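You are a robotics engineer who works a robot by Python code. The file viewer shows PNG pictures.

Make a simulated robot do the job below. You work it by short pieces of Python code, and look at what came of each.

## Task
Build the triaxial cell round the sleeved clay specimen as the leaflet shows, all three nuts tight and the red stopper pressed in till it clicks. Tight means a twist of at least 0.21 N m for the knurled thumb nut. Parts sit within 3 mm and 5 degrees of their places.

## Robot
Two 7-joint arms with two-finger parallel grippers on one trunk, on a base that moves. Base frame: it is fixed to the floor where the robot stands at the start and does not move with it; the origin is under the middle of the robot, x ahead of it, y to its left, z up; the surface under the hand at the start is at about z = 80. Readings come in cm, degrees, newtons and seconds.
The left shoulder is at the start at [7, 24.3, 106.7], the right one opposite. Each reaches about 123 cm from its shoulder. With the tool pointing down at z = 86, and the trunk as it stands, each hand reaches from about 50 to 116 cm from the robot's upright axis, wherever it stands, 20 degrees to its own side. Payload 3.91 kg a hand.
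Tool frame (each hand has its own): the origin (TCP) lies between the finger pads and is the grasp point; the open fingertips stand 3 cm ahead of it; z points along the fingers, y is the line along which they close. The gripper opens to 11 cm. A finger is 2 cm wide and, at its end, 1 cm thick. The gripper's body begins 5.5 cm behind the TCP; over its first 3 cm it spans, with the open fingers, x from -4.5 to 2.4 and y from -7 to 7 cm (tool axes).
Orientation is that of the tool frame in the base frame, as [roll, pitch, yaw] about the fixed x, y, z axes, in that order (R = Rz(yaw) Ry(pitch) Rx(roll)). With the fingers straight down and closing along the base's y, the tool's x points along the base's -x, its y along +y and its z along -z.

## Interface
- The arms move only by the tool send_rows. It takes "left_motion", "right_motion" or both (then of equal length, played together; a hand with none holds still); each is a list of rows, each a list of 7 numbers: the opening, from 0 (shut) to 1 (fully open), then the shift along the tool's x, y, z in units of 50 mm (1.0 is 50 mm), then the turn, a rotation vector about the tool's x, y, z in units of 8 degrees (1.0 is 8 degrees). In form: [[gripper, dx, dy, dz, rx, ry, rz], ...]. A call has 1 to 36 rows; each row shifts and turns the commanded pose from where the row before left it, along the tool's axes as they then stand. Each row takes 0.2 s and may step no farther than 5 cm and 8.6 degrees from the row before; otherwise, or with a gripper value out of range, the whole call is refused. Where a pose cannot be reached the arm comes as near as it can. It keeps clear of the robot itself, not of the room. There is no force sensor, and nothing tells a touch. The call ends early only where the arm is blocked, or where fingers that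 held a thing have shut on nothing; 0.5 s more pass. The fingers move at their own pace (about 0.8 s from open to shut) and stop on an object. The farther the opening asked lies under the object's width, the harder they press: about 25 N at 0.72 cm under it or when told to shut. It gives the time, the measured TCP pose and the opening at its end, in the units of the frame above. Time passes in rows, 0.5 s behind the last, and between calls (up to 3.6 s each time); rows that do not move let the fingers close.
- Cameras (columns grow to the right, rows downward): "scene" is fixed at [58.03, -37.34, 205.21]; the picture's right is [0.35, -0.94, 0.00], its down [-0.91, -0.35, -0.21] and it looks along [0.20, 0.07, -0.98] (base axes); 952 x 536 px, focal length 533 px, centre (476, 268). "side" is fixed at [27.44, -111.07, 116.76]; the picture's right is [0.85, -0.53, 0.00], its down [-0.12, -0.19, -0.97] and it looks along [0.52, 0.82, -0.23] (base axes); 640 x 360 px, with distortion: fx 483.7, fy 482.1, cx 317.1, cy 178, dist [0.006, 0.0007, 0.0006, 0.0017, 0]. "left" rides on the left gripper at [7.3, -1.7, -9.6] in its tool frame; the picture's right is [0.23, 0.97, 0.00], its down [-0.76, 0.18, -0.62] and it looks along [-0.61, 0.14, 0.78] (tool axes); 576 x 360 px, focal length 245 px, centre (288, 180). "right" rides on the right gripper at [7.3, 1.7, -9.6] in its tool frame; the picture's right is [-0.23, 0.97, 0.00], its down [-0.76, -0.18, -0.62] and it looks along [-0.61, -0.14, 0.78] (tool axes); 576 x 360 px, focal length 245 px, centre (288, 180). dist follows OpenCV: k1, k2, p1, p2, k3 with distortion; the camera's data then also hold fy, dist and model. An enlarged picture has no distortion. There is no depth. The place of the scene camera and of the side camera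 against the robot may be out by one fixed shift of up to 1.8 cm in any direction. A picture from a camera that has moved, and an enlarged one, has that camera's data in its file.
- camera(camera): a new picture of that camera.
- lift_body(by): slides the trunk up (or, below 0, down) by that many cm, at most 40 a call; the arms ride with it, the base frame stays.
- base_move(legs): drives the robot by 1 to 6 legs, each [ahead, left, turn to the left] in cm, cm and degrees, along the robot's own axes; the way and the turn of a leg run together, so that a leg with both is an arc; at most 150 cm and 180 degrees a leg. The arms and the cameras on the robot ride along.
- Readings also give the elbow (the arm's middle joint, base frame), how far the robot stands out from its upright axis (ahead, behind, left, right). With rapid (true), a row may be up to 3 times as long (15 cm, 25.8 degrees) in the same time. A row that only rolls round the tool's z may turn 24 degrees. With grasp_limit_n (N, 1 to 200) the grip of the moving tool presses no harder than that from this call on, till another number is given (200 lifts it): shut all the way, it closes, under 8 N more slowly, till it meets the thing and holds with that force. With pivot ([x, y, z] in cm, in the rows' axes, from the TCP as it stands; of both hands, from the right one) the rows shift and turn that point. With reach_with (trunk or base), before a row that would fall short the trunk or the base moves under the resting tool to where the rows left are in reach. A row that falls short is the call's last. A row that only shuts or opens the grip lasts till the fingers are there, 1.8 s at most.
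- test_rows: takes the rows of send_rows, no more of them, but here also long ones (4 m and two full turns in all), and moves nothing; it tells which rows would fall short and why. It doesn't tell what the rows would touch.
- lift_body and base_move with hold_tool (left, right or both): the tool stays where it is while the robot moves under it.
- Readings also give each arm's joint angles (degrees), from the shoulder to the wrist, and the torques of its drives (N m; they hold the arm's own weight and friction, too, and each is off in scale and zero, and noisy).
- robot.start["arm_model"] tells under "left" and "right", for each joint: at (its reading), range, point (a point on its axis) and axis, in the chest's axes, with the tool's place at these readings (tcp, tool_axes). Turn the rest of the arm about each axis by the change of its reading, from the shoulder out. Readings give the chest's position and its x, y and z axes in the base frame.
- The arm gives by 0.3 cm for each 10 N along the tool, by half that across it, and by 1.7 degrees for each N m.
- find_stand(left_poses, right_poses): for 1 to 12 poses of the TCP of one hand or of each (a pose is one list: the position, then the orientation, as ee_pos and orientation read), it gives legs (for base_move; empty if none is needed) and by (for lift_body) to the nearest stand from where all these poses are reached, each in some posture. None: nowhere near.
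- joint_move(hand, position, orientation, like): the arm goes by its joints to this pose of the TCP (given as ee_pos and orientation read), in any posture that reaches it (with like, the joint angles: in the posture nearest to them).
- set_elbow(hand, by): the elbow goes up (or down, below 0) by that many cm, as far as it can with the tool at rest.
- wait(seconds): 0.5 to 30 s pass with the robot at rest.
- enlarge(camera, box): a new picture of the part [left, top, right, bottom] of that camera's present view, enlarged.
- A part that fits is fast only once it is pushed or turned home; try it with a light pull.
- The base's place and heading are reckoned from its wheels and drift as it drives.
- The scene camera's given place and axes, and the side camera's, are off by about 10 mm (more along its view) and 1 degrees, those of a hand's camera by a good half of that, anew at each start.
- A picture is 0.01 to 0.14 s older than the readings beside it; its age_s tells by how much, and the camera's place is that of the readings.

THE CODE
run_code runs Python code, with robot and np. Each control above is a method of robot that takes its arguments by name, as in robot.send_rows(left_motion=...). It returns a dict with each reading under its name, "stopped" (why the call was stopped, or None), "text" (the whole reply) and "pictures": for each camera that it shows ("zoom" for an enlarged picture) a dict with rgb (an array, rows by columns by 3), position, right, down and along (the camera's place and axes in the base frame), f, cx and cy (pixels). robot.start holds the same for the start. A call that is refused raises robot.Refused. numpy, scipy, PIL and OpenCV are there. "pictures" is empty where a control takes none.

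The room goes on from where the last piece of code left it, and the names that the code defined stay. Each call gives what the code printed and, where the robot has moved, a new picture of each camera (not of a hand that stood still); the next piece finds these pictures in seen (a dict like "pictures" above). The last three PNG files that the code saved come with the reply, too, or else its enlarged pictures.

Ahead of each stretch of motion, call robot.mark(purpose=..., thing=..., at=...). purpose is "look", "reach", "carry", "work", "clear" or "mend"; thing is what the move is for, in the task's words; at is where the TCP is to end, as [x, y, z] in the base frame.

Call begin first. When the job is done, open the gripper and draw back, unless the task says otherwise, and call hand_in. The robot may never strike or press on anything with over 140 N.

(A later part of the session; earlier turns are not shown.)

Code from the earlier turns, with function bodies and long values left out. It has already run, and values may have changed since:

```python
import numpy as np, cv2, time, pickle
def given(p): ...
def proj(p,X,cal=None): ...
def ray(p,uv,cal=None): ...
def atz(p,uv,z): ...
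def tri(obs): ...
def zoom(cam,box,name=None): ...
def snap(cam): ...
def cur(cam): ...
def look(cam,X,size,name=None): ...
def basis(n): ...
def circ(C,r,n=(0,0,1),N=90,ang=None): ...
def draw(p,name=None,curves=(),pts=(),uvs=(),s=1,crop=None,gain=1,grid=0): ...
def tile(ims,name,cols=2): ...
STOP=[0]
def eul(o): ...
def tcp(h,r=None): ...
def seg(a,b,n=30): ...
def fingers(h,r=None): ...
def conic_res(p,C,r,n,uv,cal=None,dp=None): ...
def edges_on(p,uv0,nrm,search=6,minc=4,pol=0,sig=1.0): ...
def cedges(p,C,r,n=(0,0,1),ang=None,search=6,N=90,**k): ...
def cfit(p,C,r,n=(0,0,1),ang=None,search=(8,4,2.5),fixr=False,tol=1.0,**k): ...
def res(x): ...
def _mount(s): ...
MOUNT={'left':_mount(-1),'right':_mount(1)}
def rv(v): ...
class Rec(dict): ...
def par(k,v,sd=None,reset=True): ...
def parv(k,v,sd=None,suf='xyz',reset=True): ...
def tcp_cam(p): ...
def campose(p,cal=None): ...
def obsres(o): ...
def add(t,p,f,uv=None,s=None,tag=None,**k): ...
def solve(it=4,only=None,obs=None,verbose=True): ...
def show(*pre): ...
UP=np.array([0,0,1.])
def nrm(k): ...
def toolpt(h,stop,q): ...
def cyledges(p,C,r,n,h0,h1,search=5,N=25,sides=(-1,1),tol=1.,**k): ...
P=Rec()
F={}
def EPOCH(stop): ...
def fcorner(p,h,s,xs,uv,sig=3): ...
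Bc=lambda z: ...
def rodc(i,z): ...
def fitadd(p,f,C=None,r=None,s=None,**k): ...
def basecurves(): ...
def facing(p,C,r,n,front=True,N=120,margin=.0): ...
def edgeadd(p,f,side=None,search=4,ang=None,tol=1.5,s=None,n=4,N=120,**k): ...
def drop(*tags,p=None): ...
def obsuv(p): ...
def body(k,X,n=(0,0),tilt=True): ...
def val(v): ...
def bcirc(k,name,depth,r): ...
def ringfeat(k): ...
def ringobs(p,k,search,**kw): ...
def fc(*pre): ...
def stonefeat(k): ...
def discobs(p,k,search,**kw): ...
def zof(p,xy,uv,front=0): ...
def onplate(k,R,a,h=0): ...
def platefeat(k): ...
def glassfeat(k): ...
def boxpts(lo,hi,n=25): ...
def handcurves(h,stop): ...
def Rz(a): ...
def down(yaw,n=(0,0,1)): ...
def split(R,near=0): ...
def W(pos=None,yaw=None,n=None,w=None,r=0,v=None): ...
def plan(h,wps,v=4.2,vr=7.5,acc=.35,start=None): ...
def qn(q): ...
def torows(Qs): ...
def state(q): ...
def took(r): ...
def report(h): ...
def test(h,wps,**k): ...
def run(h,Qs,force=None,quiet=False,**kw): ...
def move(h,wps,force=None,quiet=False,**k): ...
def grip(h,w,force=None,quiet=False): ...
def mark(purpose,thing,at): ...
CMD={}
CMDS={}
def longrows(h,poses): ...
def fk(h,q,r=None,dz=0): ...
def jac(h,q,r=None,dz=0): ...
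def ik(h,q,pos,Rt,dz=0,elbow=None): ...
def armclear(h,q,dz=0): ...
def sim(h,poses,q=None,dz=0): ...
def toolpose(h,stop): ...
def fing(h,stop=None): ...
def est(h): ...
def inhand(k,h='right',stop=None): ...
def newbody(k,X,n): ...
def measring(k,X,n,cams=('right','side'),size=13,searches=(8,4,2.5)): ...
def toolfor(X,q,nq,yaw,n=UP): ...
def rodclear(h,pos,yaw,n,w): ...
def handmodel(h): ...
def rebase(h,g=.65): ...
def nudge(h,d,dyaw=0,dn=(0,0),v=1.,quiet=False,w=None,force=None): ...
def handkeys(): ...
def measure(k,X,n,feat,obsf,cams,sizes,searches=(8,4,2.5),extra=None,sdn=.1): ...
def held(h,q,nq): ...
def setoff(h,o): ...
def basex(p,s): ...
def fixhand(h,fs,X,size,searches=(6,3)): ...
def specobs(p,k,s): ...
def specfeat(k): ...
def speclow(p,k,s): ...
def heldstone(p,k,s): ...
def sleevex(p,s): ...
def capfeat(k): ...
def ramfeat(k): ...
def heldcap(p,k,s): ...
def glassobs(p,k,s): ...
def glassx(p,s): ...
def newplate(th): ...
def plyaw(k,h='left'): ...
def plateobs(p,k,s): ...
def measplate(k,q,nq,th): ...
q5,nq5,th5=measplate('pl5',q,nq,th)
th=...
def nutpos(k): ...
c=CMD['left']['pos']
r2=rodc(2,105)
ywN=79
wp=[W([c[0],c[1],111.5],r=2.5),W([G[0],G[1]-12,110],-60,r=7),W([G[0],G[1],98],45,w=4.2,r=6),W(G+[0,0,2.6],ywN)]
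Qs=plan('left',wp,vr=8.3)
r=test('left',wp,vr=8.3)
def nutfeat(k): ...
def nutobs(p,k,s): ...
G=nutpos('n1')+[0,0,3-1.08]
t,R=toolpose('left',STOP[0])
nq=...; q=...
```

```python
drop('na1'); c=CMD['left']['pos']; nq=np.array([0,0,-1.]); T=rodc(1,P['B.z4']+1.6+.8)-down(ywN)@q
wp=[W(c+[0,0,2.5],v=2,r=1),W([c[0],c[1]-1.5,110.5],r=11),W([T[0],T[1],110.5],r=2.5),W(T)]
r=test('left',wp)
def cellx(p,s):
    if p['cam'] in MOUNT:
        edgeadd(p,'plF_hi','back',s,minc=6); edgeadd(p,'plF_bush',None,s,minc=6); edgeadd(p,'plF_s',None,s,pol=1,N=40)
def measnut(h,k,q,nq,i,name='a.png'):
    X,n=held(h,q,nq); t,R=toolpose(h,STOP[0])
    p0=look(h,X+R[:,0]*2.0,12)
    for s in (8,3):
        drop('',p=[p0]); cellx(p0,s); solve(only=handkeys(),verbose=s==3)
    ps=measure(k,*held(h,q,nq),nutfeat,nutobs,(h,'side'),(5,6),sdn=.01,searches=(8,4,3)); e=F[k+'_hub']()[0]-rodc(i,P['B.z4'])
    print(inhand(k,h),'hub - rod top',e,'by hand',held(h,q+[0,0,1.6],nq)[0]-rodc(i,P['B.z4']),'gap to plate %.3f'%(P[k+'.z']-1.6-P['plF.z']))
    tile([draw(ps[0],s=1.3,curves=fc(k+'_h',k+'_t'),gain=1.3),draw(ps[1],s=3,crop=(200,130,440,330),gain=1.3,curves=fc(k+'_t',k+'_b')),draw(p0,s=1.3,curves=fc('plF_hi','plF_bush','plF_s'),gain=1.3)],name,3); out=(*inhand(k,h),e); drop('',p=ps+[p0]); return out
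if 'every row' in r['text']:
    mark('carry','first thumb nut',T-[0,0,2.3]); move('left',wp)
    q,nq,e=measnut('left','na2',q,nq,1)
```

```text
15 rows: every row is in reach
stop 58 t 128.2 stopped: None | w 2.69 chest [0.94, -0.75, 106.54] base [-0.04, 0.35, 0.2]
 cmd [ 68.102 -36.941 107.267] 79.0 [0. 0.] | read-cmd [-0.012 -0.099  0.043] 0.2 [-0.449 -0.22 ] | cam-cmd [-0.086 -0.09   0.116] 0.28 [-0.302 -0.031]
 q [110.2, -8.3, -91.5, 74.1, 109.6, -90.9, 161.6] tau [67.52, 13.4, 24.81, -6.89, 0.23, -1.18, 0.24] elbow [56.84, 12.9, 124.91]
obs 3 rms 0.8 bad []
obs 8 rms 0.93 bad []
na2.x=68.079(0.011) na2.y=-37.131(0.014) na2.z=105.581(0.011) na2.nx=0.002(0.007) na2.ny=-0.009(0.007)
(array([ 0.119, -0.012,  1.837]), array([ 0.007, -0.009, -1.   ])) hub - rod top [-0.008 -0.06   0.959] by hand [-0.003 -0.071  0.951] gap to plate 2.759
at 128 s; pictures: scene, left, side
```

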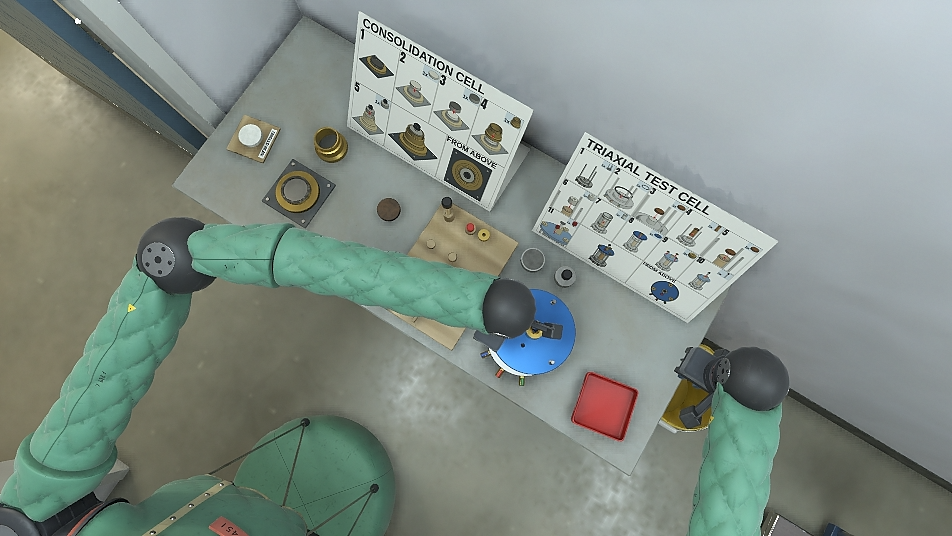

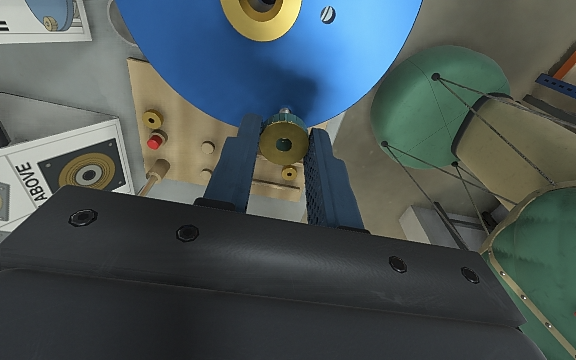

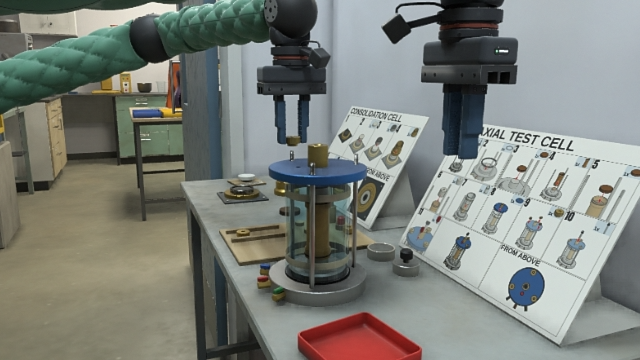

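```python
def measnut(h,k,q,nq,i,name='a.png'):
    X,n=held(h,q,nq); t,R=toolpose(h,STOP[0])
    p0=look(h,X+R[:,0]*2.0,12)
    for s in (8,3):
        drop('',p=[p0]); cellx(p0,s); solve(only=handkeys(),verbose=s==3)
    ps=measure(k,*held(h,q,np.array([0,0,-1.])),nutfeat,nutobs,(h,'side'),(5,6),sdn=.01,searches=(8,4,3)); e=F[k+'_hub']()[0]-rodc(i,P['B.z4'])
    print(inhand(k,h),'hub - rod top',e,'by hand',held(h,q+[0,0,1.6],nq)[0]-rodc(i,P['B.z4']),'gap to plate %.3f'%(P[k+'.z']-1.6-P['plF.z']))
    tile([draw(ps[0],s=1.5,curves=fc(k+'_h',k+'_t'),gain=1.3),draw(ps[1],s=3,crop=(180,140,460,320),gain=1.3,curves=fc(k+'_t',k+'_b')),draw(p0,s=1.3,curves=fc('plF_hi','plF_bush','plF_s'),gain=1.3)],name,2); out=(*inhand(k,h),e); drop('',p=ps+[p0]); NP[:]=ps; return out
NP=[]
nudge('left',[.015,.045,-1.55],dn=(.2,.05),v=.45)
q,nq,e=measnut('left','na3',q,nq,1)
```

```text
stop 59 t 129.6 stopped: None | w 2.69 chest [0.98, -0.75, 106.54] base [-0.04, 0.35, 0.2]
 cmd [ 68.117 -36.896 105.717] 79.0 [0.2  0.05] | read-cmd [-0.147 -0.064  0.133] 0.2 [0.015 0.011] | cam-cmd [-0.01  -0.002  0.047] 0.19 [-0.077  0.083]
 q [109.1, -8.0, -91.8, 74.9, 109.1, -90.2, 161.9] tau [64.04, 10.28, 23.91, -5.35, 0.66, -1.21, 0.11] elbow [57.26, 12.98, 123.97]
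obs 3 rms 0.78 bad []
obs 8 rms 0.92 bad []
na3.x=68.034(0.011) na3.y=-37.012(0.014) na3.z=104.067(0.012) na3.nx=0.009(0.007) na3.ny=-0.003(0.007)
(array([ 0.12 , -0.011,  1.832]), array([ 0.004, -0.008, -1.   ])) hub - rod top [-0.064  0.051 -0.555] by hand [-0.051  0.043 -0.56 ] gap to plate 1.245
at 130 s; pictures: scene, left, side, a.png
```

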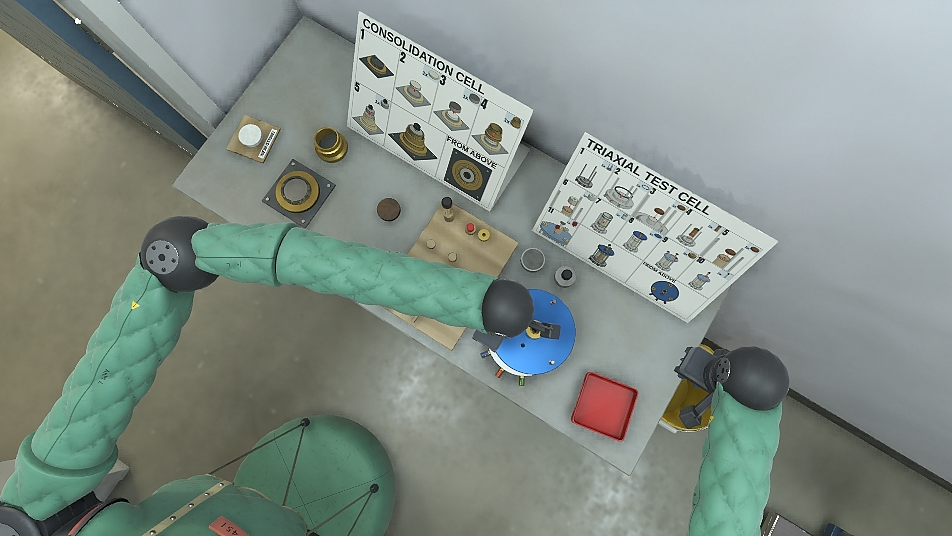

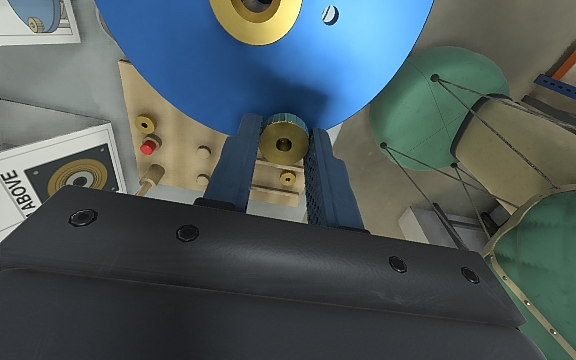

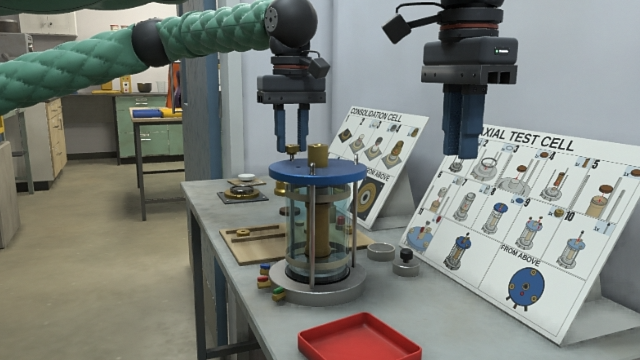

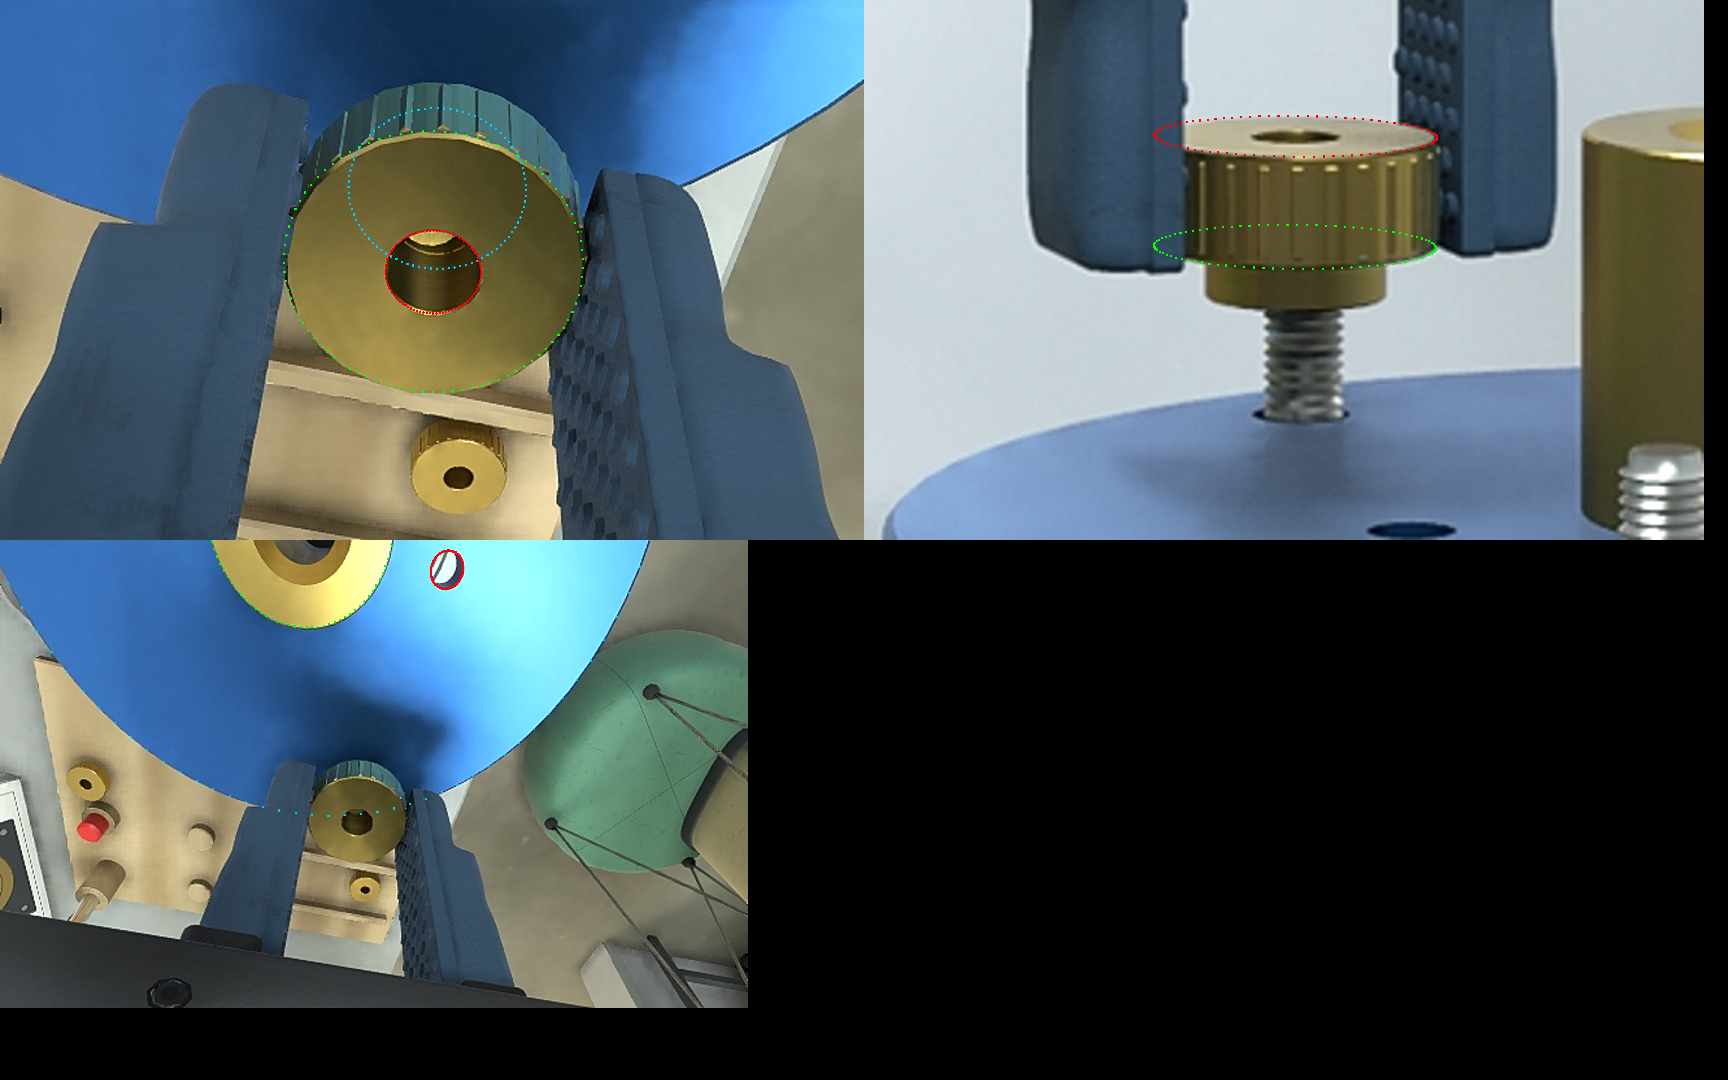

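```python
nudge('left',[.04,-.03,-.55],v=.35)
q,nq,e=measnut('left','na4',q,nq,1)
if P['na4.z']-P['na3.z']<-.45:
    nudge('left',[-.5*e[0],-.5*e[1],-.45],v=.3)
    q,nq,e=measnut('left','na5',q,nq,1)
```

```text
stop 60 t 130.6 stopped: None | w 2.7 chest [0.97, -0.75, 106.54] base [-0.04, 0.35, 0.2]
 cmd [ 68.157 -36.926 105.167] 79.0 [0.2  0.05] | read-cmd [ 0.053  0.066 -0.107] 0.2 [0.015 0.011] | cam-cmd [-0.171  0.04  -0.033] 0.33 [-0.06   0.006]
 q [108.7, -8.1, -92.0, 75.0, 108.8, -89.9, 162.0] tau [68.63, 11.79, 25.39, -8.09, 0.36, -1.34, 0.16] elbow [57.47, 13.12, 123.73]
obs 3 rms 0.88 bad []
obs 8 rms 0.96 bad []
na4.x=68.075(0.011) na4.y=-37.064(0.013) na4.z=103.378(0.012) na4.nx=0.008(0.007) na4.ny=-0.003(0.007)
(array([ 0.134, -0.011,  1.843]), array([ 0.003, -0.006, -1.   ])) hub - rod top [-0.021 -0.003 -1.243] by hand [-0.011  0.004 -1.233] gap to plate 0.557
stop 61 t 131.5 stopped: None | w 2.68 chest [0.82, -0.64, 106.66] base [-0.04, 0.35, 0.2]
 cmd [ 68.168 -36.925 104.717] 79.0 [0.2  0.05] | read-cmd [0.042 0.075 0.343] 0.2 [0.034 0.109] | cam-cmd [-0.179  0.045  0.416] 0.31 [-0.058  0.09 ]
 q [108.6, -8.1, -92.0, 74.9, 108.7, -89.8, 161.9] tau [60.67, 8.68, 20.18, -8.05, -0.09, -1.62, 0.11] elbow [57.27, 13.1, 123.28]
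obs 3 rms 0.91 bad []
obs 8 rms 0.96 bad []
na5.x=68.075(0.011) na5.y=-37.060(0.013) na5.z=103.373(0.012) na5.nx=0.006(0.007) na5.ny=-0.002(0.007)
(array([ 0.131, -0.01 ,  1.847]), array([ 0.004, -0.004, -1.   ])) hub - rod top [-0.018  0.001 -1.249] by hand [-0.012 -0.009 -1.244] gap to plate 0.551
at 132 s; pictures: scene, left, side, a.png
```

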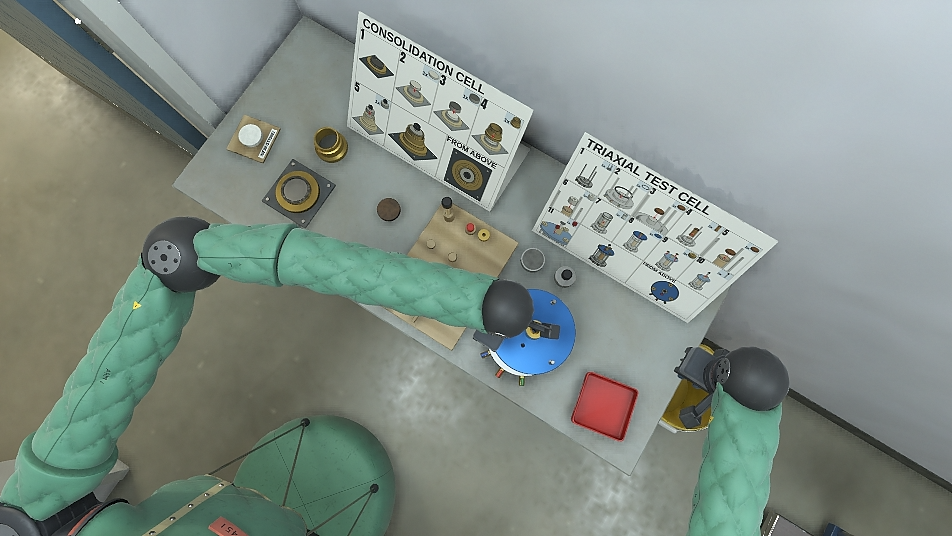

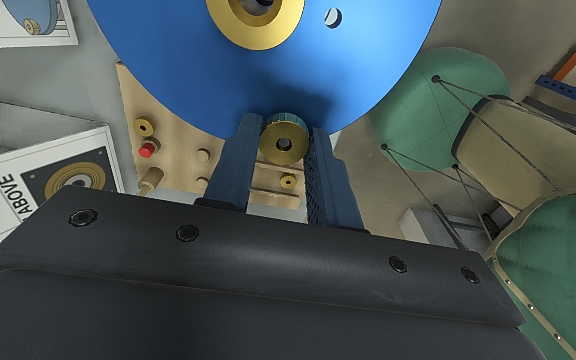

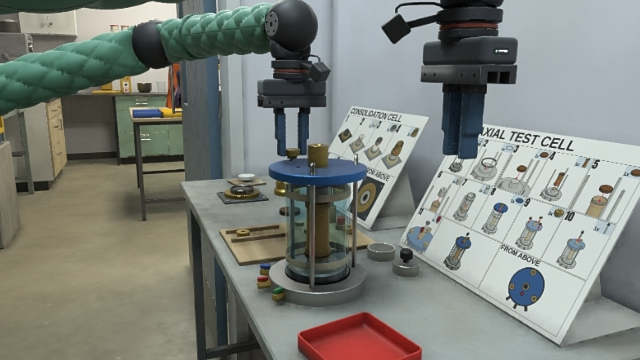

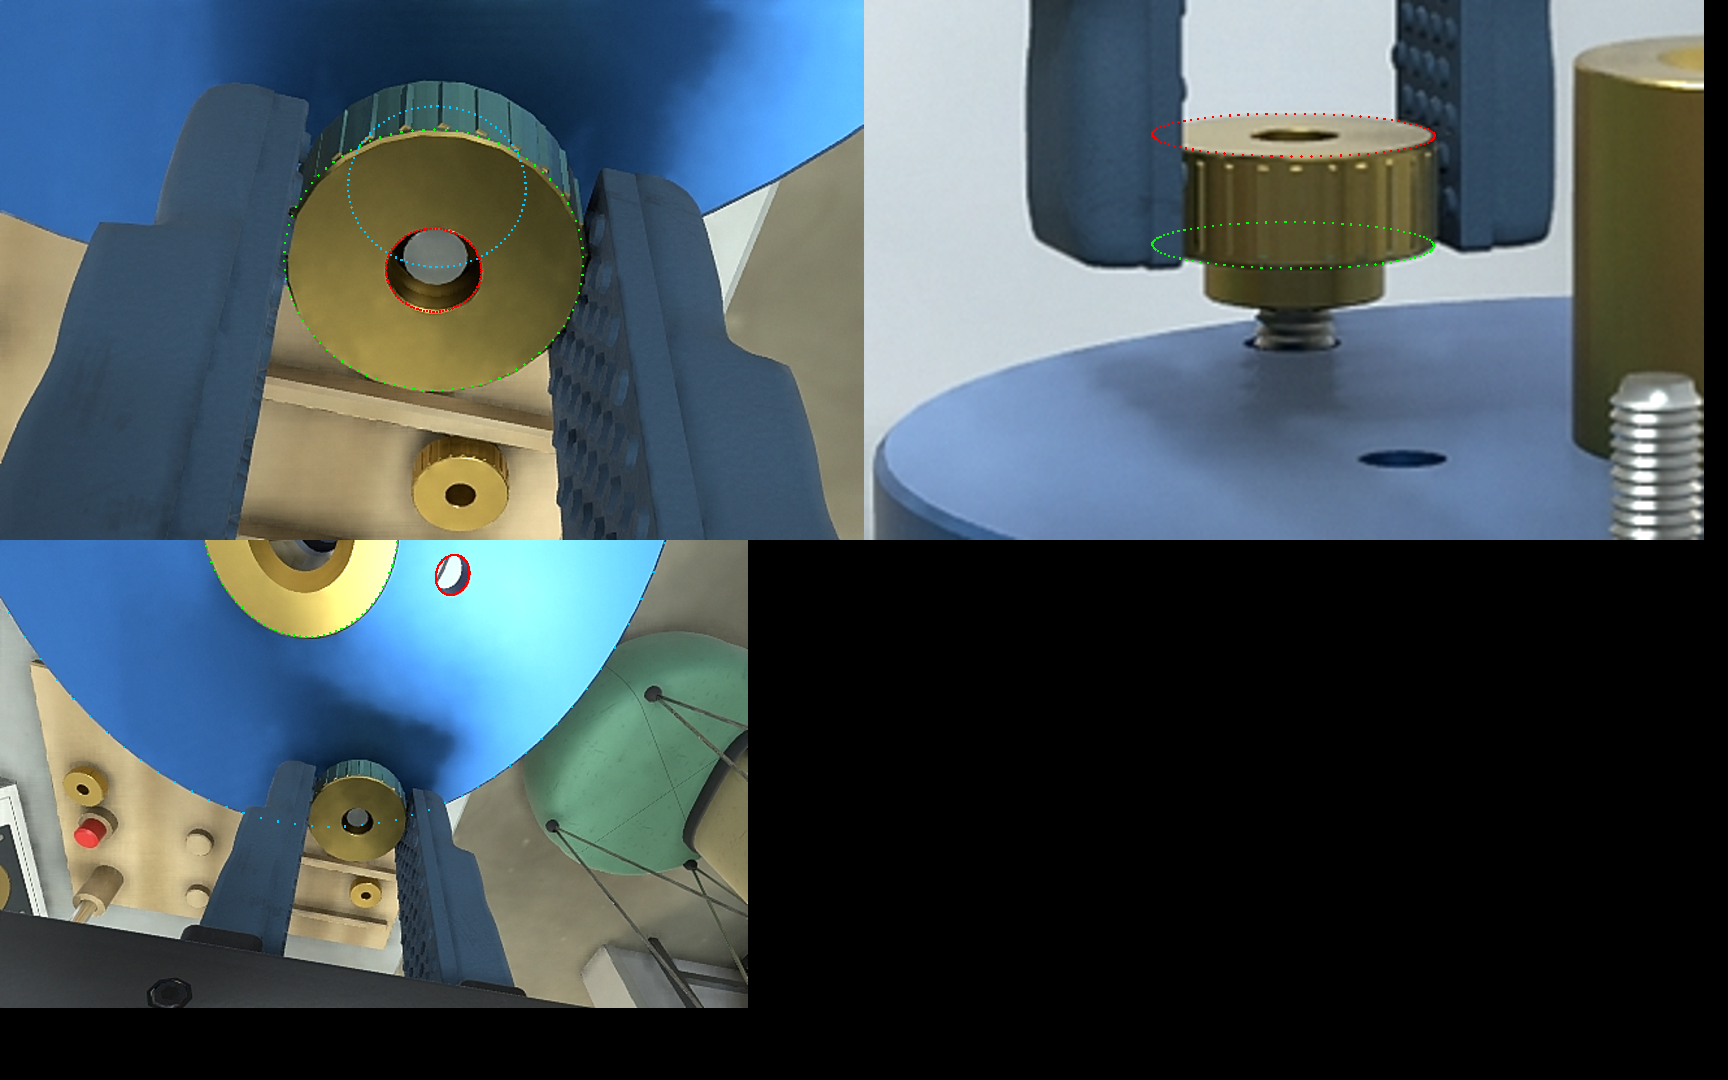

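```python
def spin(h,deg,piv=(0,0),step=20,w=None,dz=0,dry=False,quiet=False):
    """turn clockwise (seen from above) by deg about the tool point piv"""
    c=CMD[h]; w=c['w'] if w is None else w; N=int(np.ceil(abs(deg)/step)); wt=np.ones(N) if N<3 else np.r_[.5,np.ones(N-1),.5]; wt/=wt.sum()
    rows=[[w/11,0,0,float(dz*f/5),0,0,float(deg*f/8)] for f in wt]; kw={h+'_motion':rows}
    if np.hypot(*piv)>0: kw['pivot']=[float(piv[0]),float(piv[1]),0.]
    if dry: return robot.test_rows(**kw)['text']
    r=robot.send_rows(**kw); took(r); R0=down(c['yaw'],c['n']); R1=down(c['yaw']-deg,c['n']); pv=np.r_[piv,0]
    c.update(pos=c['pos']+R0@pv-R1@pv+R0[:,2]*dz,yaw=c['yaw']-deg,w=w); CMDS[STOP[0]]={k:dict(v) for k,v in CMD.items()}
    if not quiet or r['stopped']: report(h)
    if r['stopped']: print(r['text']); raise RuntimeError('stopped')
    return r
for kw in (dict(),dict(dz=.2)):
    try: print(spin('left',320,(q[0],0),dry=True,**kw))
    except Exception as ex: print('refused',kw,ex)
mark('work','first thumb nut',CMD['left']['pos']); spin('left',180,(q[0],0))
q,nq,e=measnut('left','na6',q,nq,1)
```

```text
every row is in reach
every row is in reach
stop 62 t 134.0 stopped: None | w 2.68 chest [0.81, -0.6, 106.64] base [-0.04, 0.35, 0.2]
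 cmd [ 68.118 -37.182 104.717] -101.0 [0.2  0.05] | read-cmd [-0.138  0.042  0.383] 0.3 [-0.139 -0.265] | cam-cmd [-0.078 -0.123  0.347] 0.28 [-0.06  -0.166]
 q [100.9, -8.8, -82.6, 74.5, 98.5, -98.0, -16.1] tau [60.79, 5.98, 19.23, -5.29, -0.56, -1.21, 0.24] elbow [59.13, 12.24, 117.1]
obs 2 rms 1.0 bad []
obs 7 rms 0.74 bad []
na6.x=68.062(0.014) na6.y=-37.011(0.020) na6.z=103.309(0.011) na6.nx=0.002(0.007) na6.ny=0.008(0.006)
(array([ 0.138, -0.001,  1.814]), array([ 0.01 , -0.003, -1.   ])) hub - rod top [-0.024  0.033 -1.313] by hand [-0.035  0.045 -1.346] gap to plate 0.487
at 134 s; pictures: scene, left, side, a.png
```

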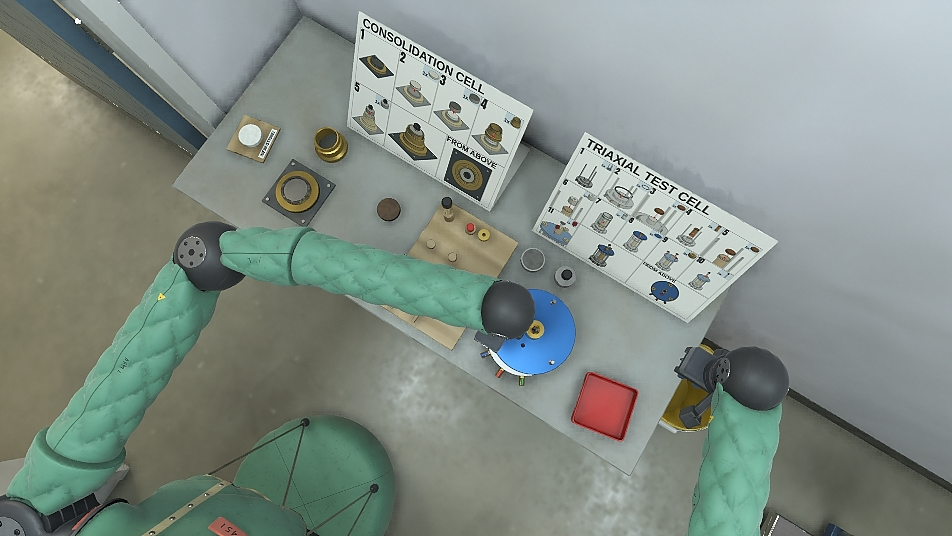

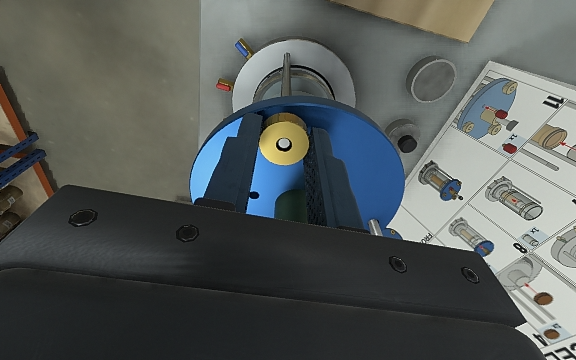

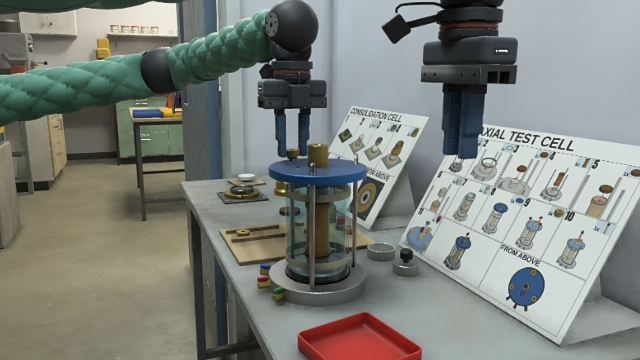

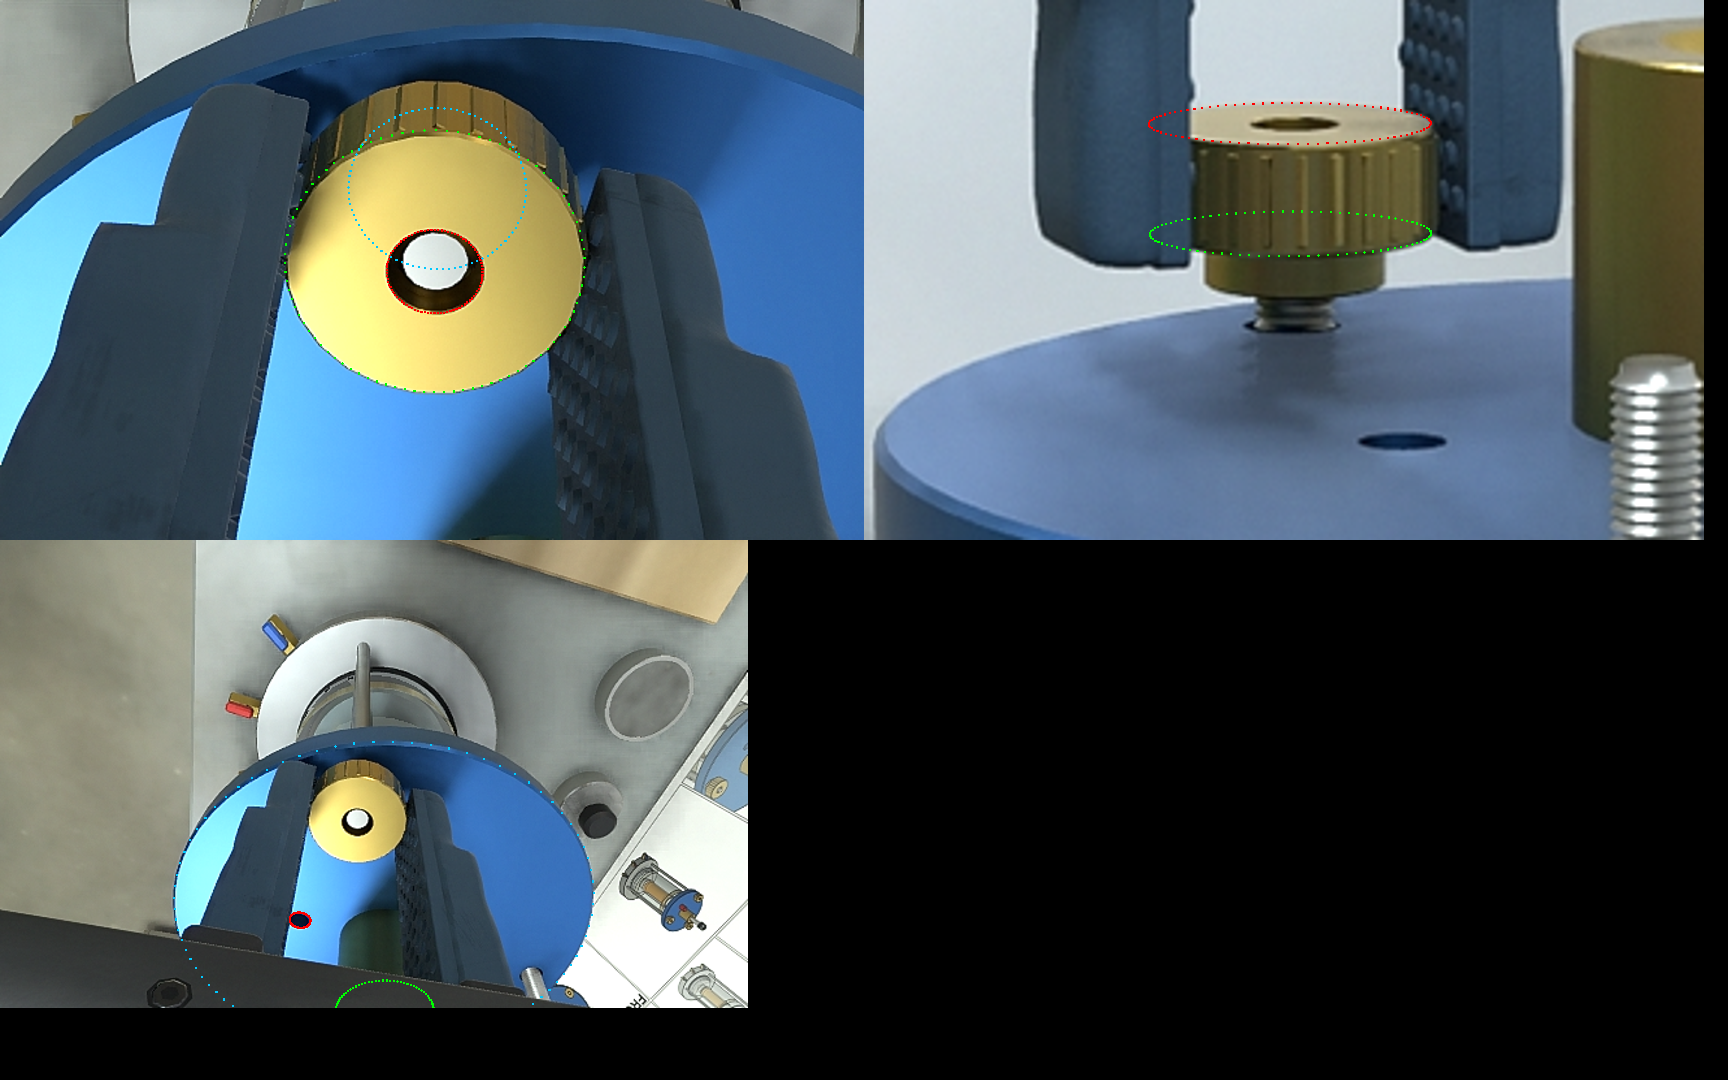

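```python
def rewind(h,deg,target,w=4.0):
    """open, and turn back so that the commanded TCP ends over target (xy)"""
    grip(h,w,quiet=True); c=CMD[h]; R0=down(c['yaw'],c['n']); R1=down(c['yaw']+deg,c['n'])
    pv=np.linalg.solve((R0-R1)[:2,:2],np.asarray(target)[:2]-c['pos'][:2]); L=np.linalg.norm(pv)
    if L>.22: pv*=.22/L
    spin(h,-deg,pv,step=23)
def nutside(k,i,z):
    """height of the nut on rod i from the side camera"""
    par(k+'.z',z,.3); F[k+'_b']=lambda:(rodc(i,P[k+'.z']-P['N.k']),P['N.r'],UP); F[k+'_t']=lambda:(rodc(i,P[k+'.z']-.05),P['N.r'],UP); F[k+'_h']=lambda:(rodc(i,P[k+'.z']),P['N.h'],UP)
    p=look('side',rodc(i,102.5),6)
    for s in (5,2.5):
        drop('',p=[p]); nutobs(p,k,s); solve(only=[k+'.'],verbose=False)
    drop('',p=[p]); return P[k+'.z'],p
def onnut(h,i,z):
    k='nz%d'%STOP[0]; z,ps=nutside(k,i,z); p=look(h,rodc(i,z),5)
    for s in (14,4):
        drop('',p=[p]); nutobs(p,k,s)
        if z<103.25: drop(k+'_h',p=[p])
        if s<5: edgeadd(p,'rtc%d'%i,None,s,N=60,s=1.2)
        solve(only=handkeys(),verbose=False)
    drop('',p=[p]); t,R=toolpose(h,STOP[0]); q=R.T@(rodc(i,z)-t); print('nut top %.3f gap %.3f in hand'%(z,z-1.6-P['plF.z']),q,'tcp-cmd',t-CMD[h]['pos']); NP[:]=[p,ps]; SHOTS.append((STOP[0],p,ps,k)); return q,z
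SHOTS=[]
def shownut(name='a.png'):
    k=SHOTS[-1][3]; tile([draw(NP[0],s=1.5,curves=fc(k+'_t',k+'_b'),gain=1.2),draw(NP[1],s=3,crop=(180,100,460,280),gain=1.3)],name)
spin('left',146,(q[0],0)); q,z=onnut('left',1,103.26)
axis=CMD['left']['pos']+down(CMD['left']['yaw'])[:,0]*.135
rewind('left',325,axis); q,z=onnut('left',1,z); shownut()
```

```text
stop 63 t 136.2 stopped: None | w 2.7 chest [0.84, -0.61, 106.67] base [-0.04, 0.35, 0.2]
 cmd [ 68.09  -36.92  104.717] -247.0 [0.2  0.05] | read-cmd [-0.09   0.01   0.243] 0.2 [-0.161 -0.142] | cam-cmd [-0.119 -0.008  0.314] 0.18 [-0.149 -0.026]
 q [97.7, -9.0, -78.8, 75.0, 94.4, -101.2, -161.6] tau [60.41, 1.79, 21.51, -2.59, -0.14, -1.11, 0.37] elbow [59.41, 12.3, 114.7]
nut top 103.266 gap 0.444 in hand [ 0.136 -0.001  1.78 ] tcp-cmd [-0.059 -0.011  0.329]
stop 65 t 140.4 stopped: None | w 3.99 chest [1.02, -0.78, 106.79] base [-0.04, 0.35, 0.2]
 cmd [ 68.142 -37.042 104.717] 78.0 [0.2  0.05] | read-cmd [ 0.018 -0.118 -0.067] 0.4 [-0.218  0.362] | cam-cmd [ 0.022 -0.264  0.009] 0.4 [-0.097  0.213]
 q [108.5, -8.2, -92.4, 74.9, 108.7, -89.3, 161.2] tau [65.54, 10.74, 26.13, -8.28, 0.06, -1.02, 0.07] elbow [57.23, 12.7, 123.24]
nut top 103.265 gap 0.443 in hand [-0.083  0.086  1.524] tcp-cmd [ 0.011 -0.107  0.072]
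at 140 s; pictures: scene, left, side, a.png
```

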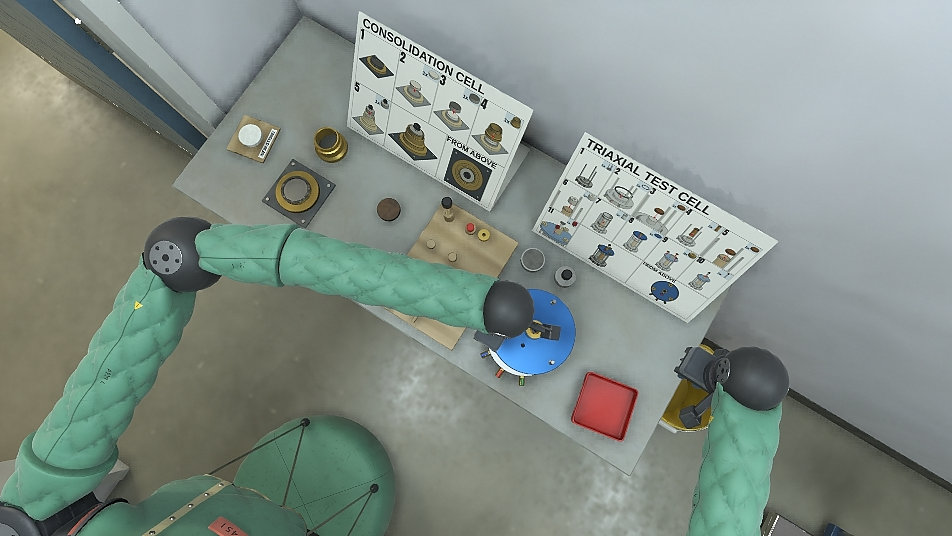

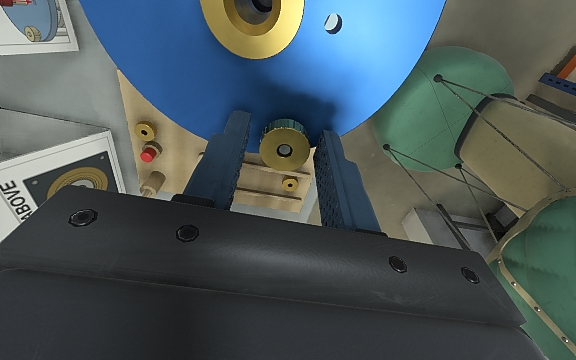

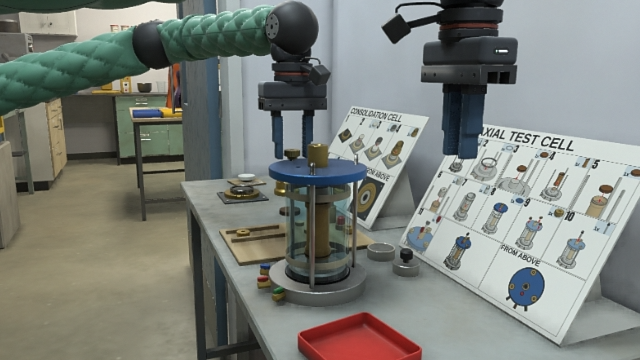

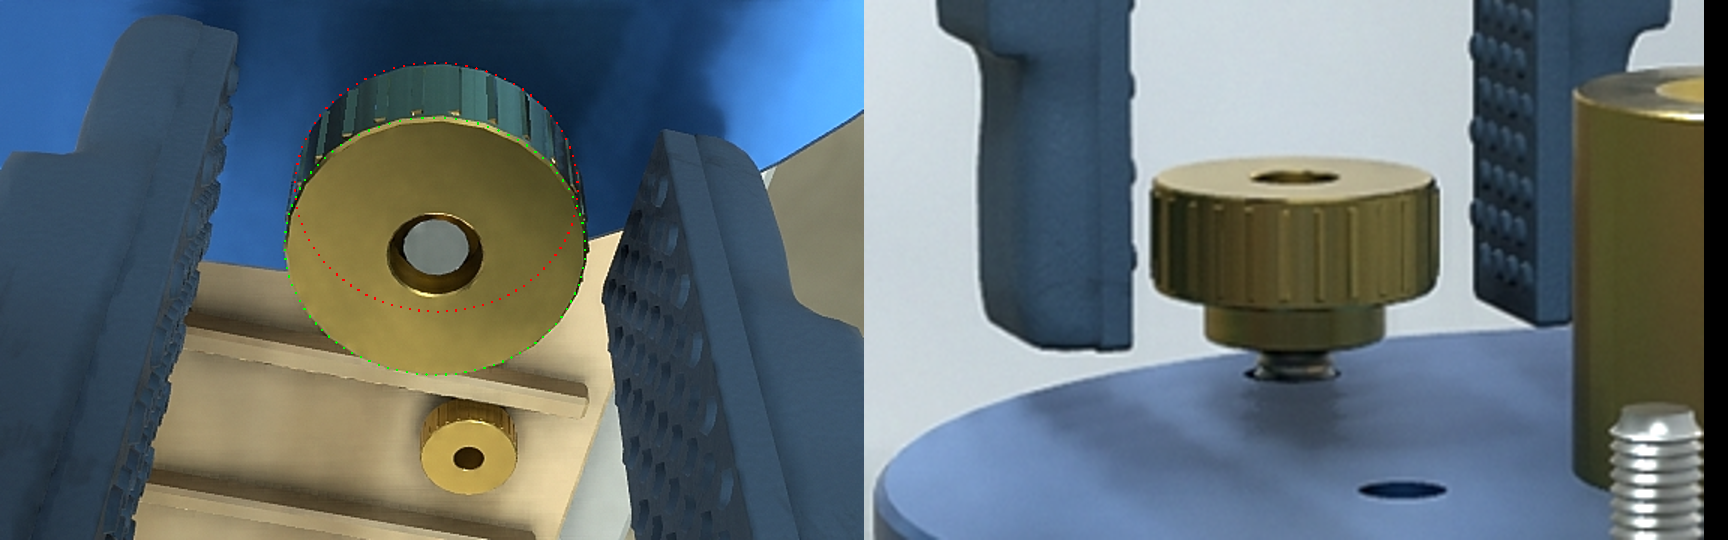

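```python
def stroke(h,i,z,deg,axis,back=None):
    grip(h,0,quiet=True); q,z0=onnut(h,i,z)
    spin(h,deg,(q[0],0),step=21); q,z1=onnut(h,i,z0-deg/360*.125); print('advance %.3f of %.3f'%(z0-z1,deg/360*.125))
    if z0-z1<deg/360*.125-.035: return q,z1,False
    if back: rewind(h,back,axis); q,z1=onnut(h,i,z1)
    return q,z1,abs(q[1])<.15 and abs(q[0])<.25
axis=rodc(1,0)+[.03,.06,0]
for k in range(2):
    q,z,ok=stroke('left',1,z,327,axis,327)
    if not ok: break
shownut()
```

```text
nut top 103.267 gap 0.446 in hand [-0.11   0.001  1.563] tcp-cmd [-0.074 -0.115  0.114]
stop 67 t 145.0 stopped: None | w 2.67 chest [1.0, -0.92, 106.62] base [-0.04, 0.35, 0.2]
 cmd [ 68.204 -37.037 104.717] -249.0 [0.2  0.05] | read-cmd [-0.054 -0.133 -0.077] -0.1 [-0.142  0.079] | cam-cmd [-0.175 -0.205 -0.15 ] -0.08 [-0.008  0.115]
 q [97.3, -9.1, -78.6, 74.9, 94.1, -101.2, -164.0] tau [68.52, 9.7, 26.02, -3.99, -0.62, -2.04, 0.44] elbow [59.15, 12.06, 114.03]
nut top 103.149 gap 0.327 in hand [-0.105  0.005  1.522] tcp-cmd [-0.074 -0.112 -0.046]
advance 0.119 of 0.114
stop 69 t 149.5 stopped: None | w 4.0 chest [1.0, -0.67, 106.58] base [-0.04, 0.35, 0.2]
 cmd [ 68.113 -36.997 104.717] 78.0 [0.2  0.05] | read-cmd [-0.043 -0.143  0.043] 0.3 [-0.122 -0.168] | cam-cmd [-0.075 -0.194  0.031] 0.36 [-0.215 -0.114]
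 q [108.3, -8.2, -91.9, 75.0, 108.2, -90.0, 161.3] tau [65.73, 10.43, 24.75, -7.94, 0.08, -0.93, 0.2] elbow [57.42, 12.67, 123.59]
nut top 103.153 gap 0.332 in hand [-0.037 -0.039  1.698] tcp-cmd [-0.076 -0.09   0.134]
nut top 103.149 gap 0.328 in hand [-0.102  0.007  1.669] tcp-cmd [-0.041 -0.165  0.101]
stop 71 t 154.0 stopped: None | w 2.55 chest [0.99, -0.73, 106.59] base [-0.04, 0.35, 0.2]
 cmd [ 68.171 -36.993 104.717] -249.0 [0.2  0.05] | read-cmd [ 0.039 -0.167 -0.017] -0.4 [-0.142  0.079] | cam-cmd [-0.1   -0.118 -0.026] -0.3 [-0.177  0.141]
 q [97.2, -9.1, -78.4, 75.0, 93.8, -101.3, -164.2] tau [66.92, 8.02, 25.5, -1.98, -0.78, -1.78, 0.04] elbow [59.58, 12.29, 114.07]
nut top 103.041 gap 0.219 in hand [-0.116  0.008  1.676] tcp-cmd [-0.038 -0.165  0.   ]
advance 0.108 of 0.114
stop 73 t 158.3 stopped: None | w 4.05 chest [1.0, -0.67, 106.55] base [-0.04, 0.35, 0.2]
 cmd [ 68.113 -36.997 104.717] 78.0 [0.2  0.05] | read-cmd [0.027 0.097 0.073] 0.3 [-0.004 -0.091] | cam-cmd [ 0.033 -0.049 -0.065] 0.28 [-0.139 -0.14 ]
 q [108.0, -8.1, -91.6, 75.1, 107.8, -90.3, 161.3] tau [66.36, 10.21, 24.16, -5.75, 0.09, -0.93, 0.07] elbow [57.5, 13.09, 122.89]
nut top 103.038 gap 0.217 in hand [ 0.048 -0.066  1.738] tcp-cmd [-0.083 -0.003  0.059]
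at 158 s; pictures: scene, side, a.png
```

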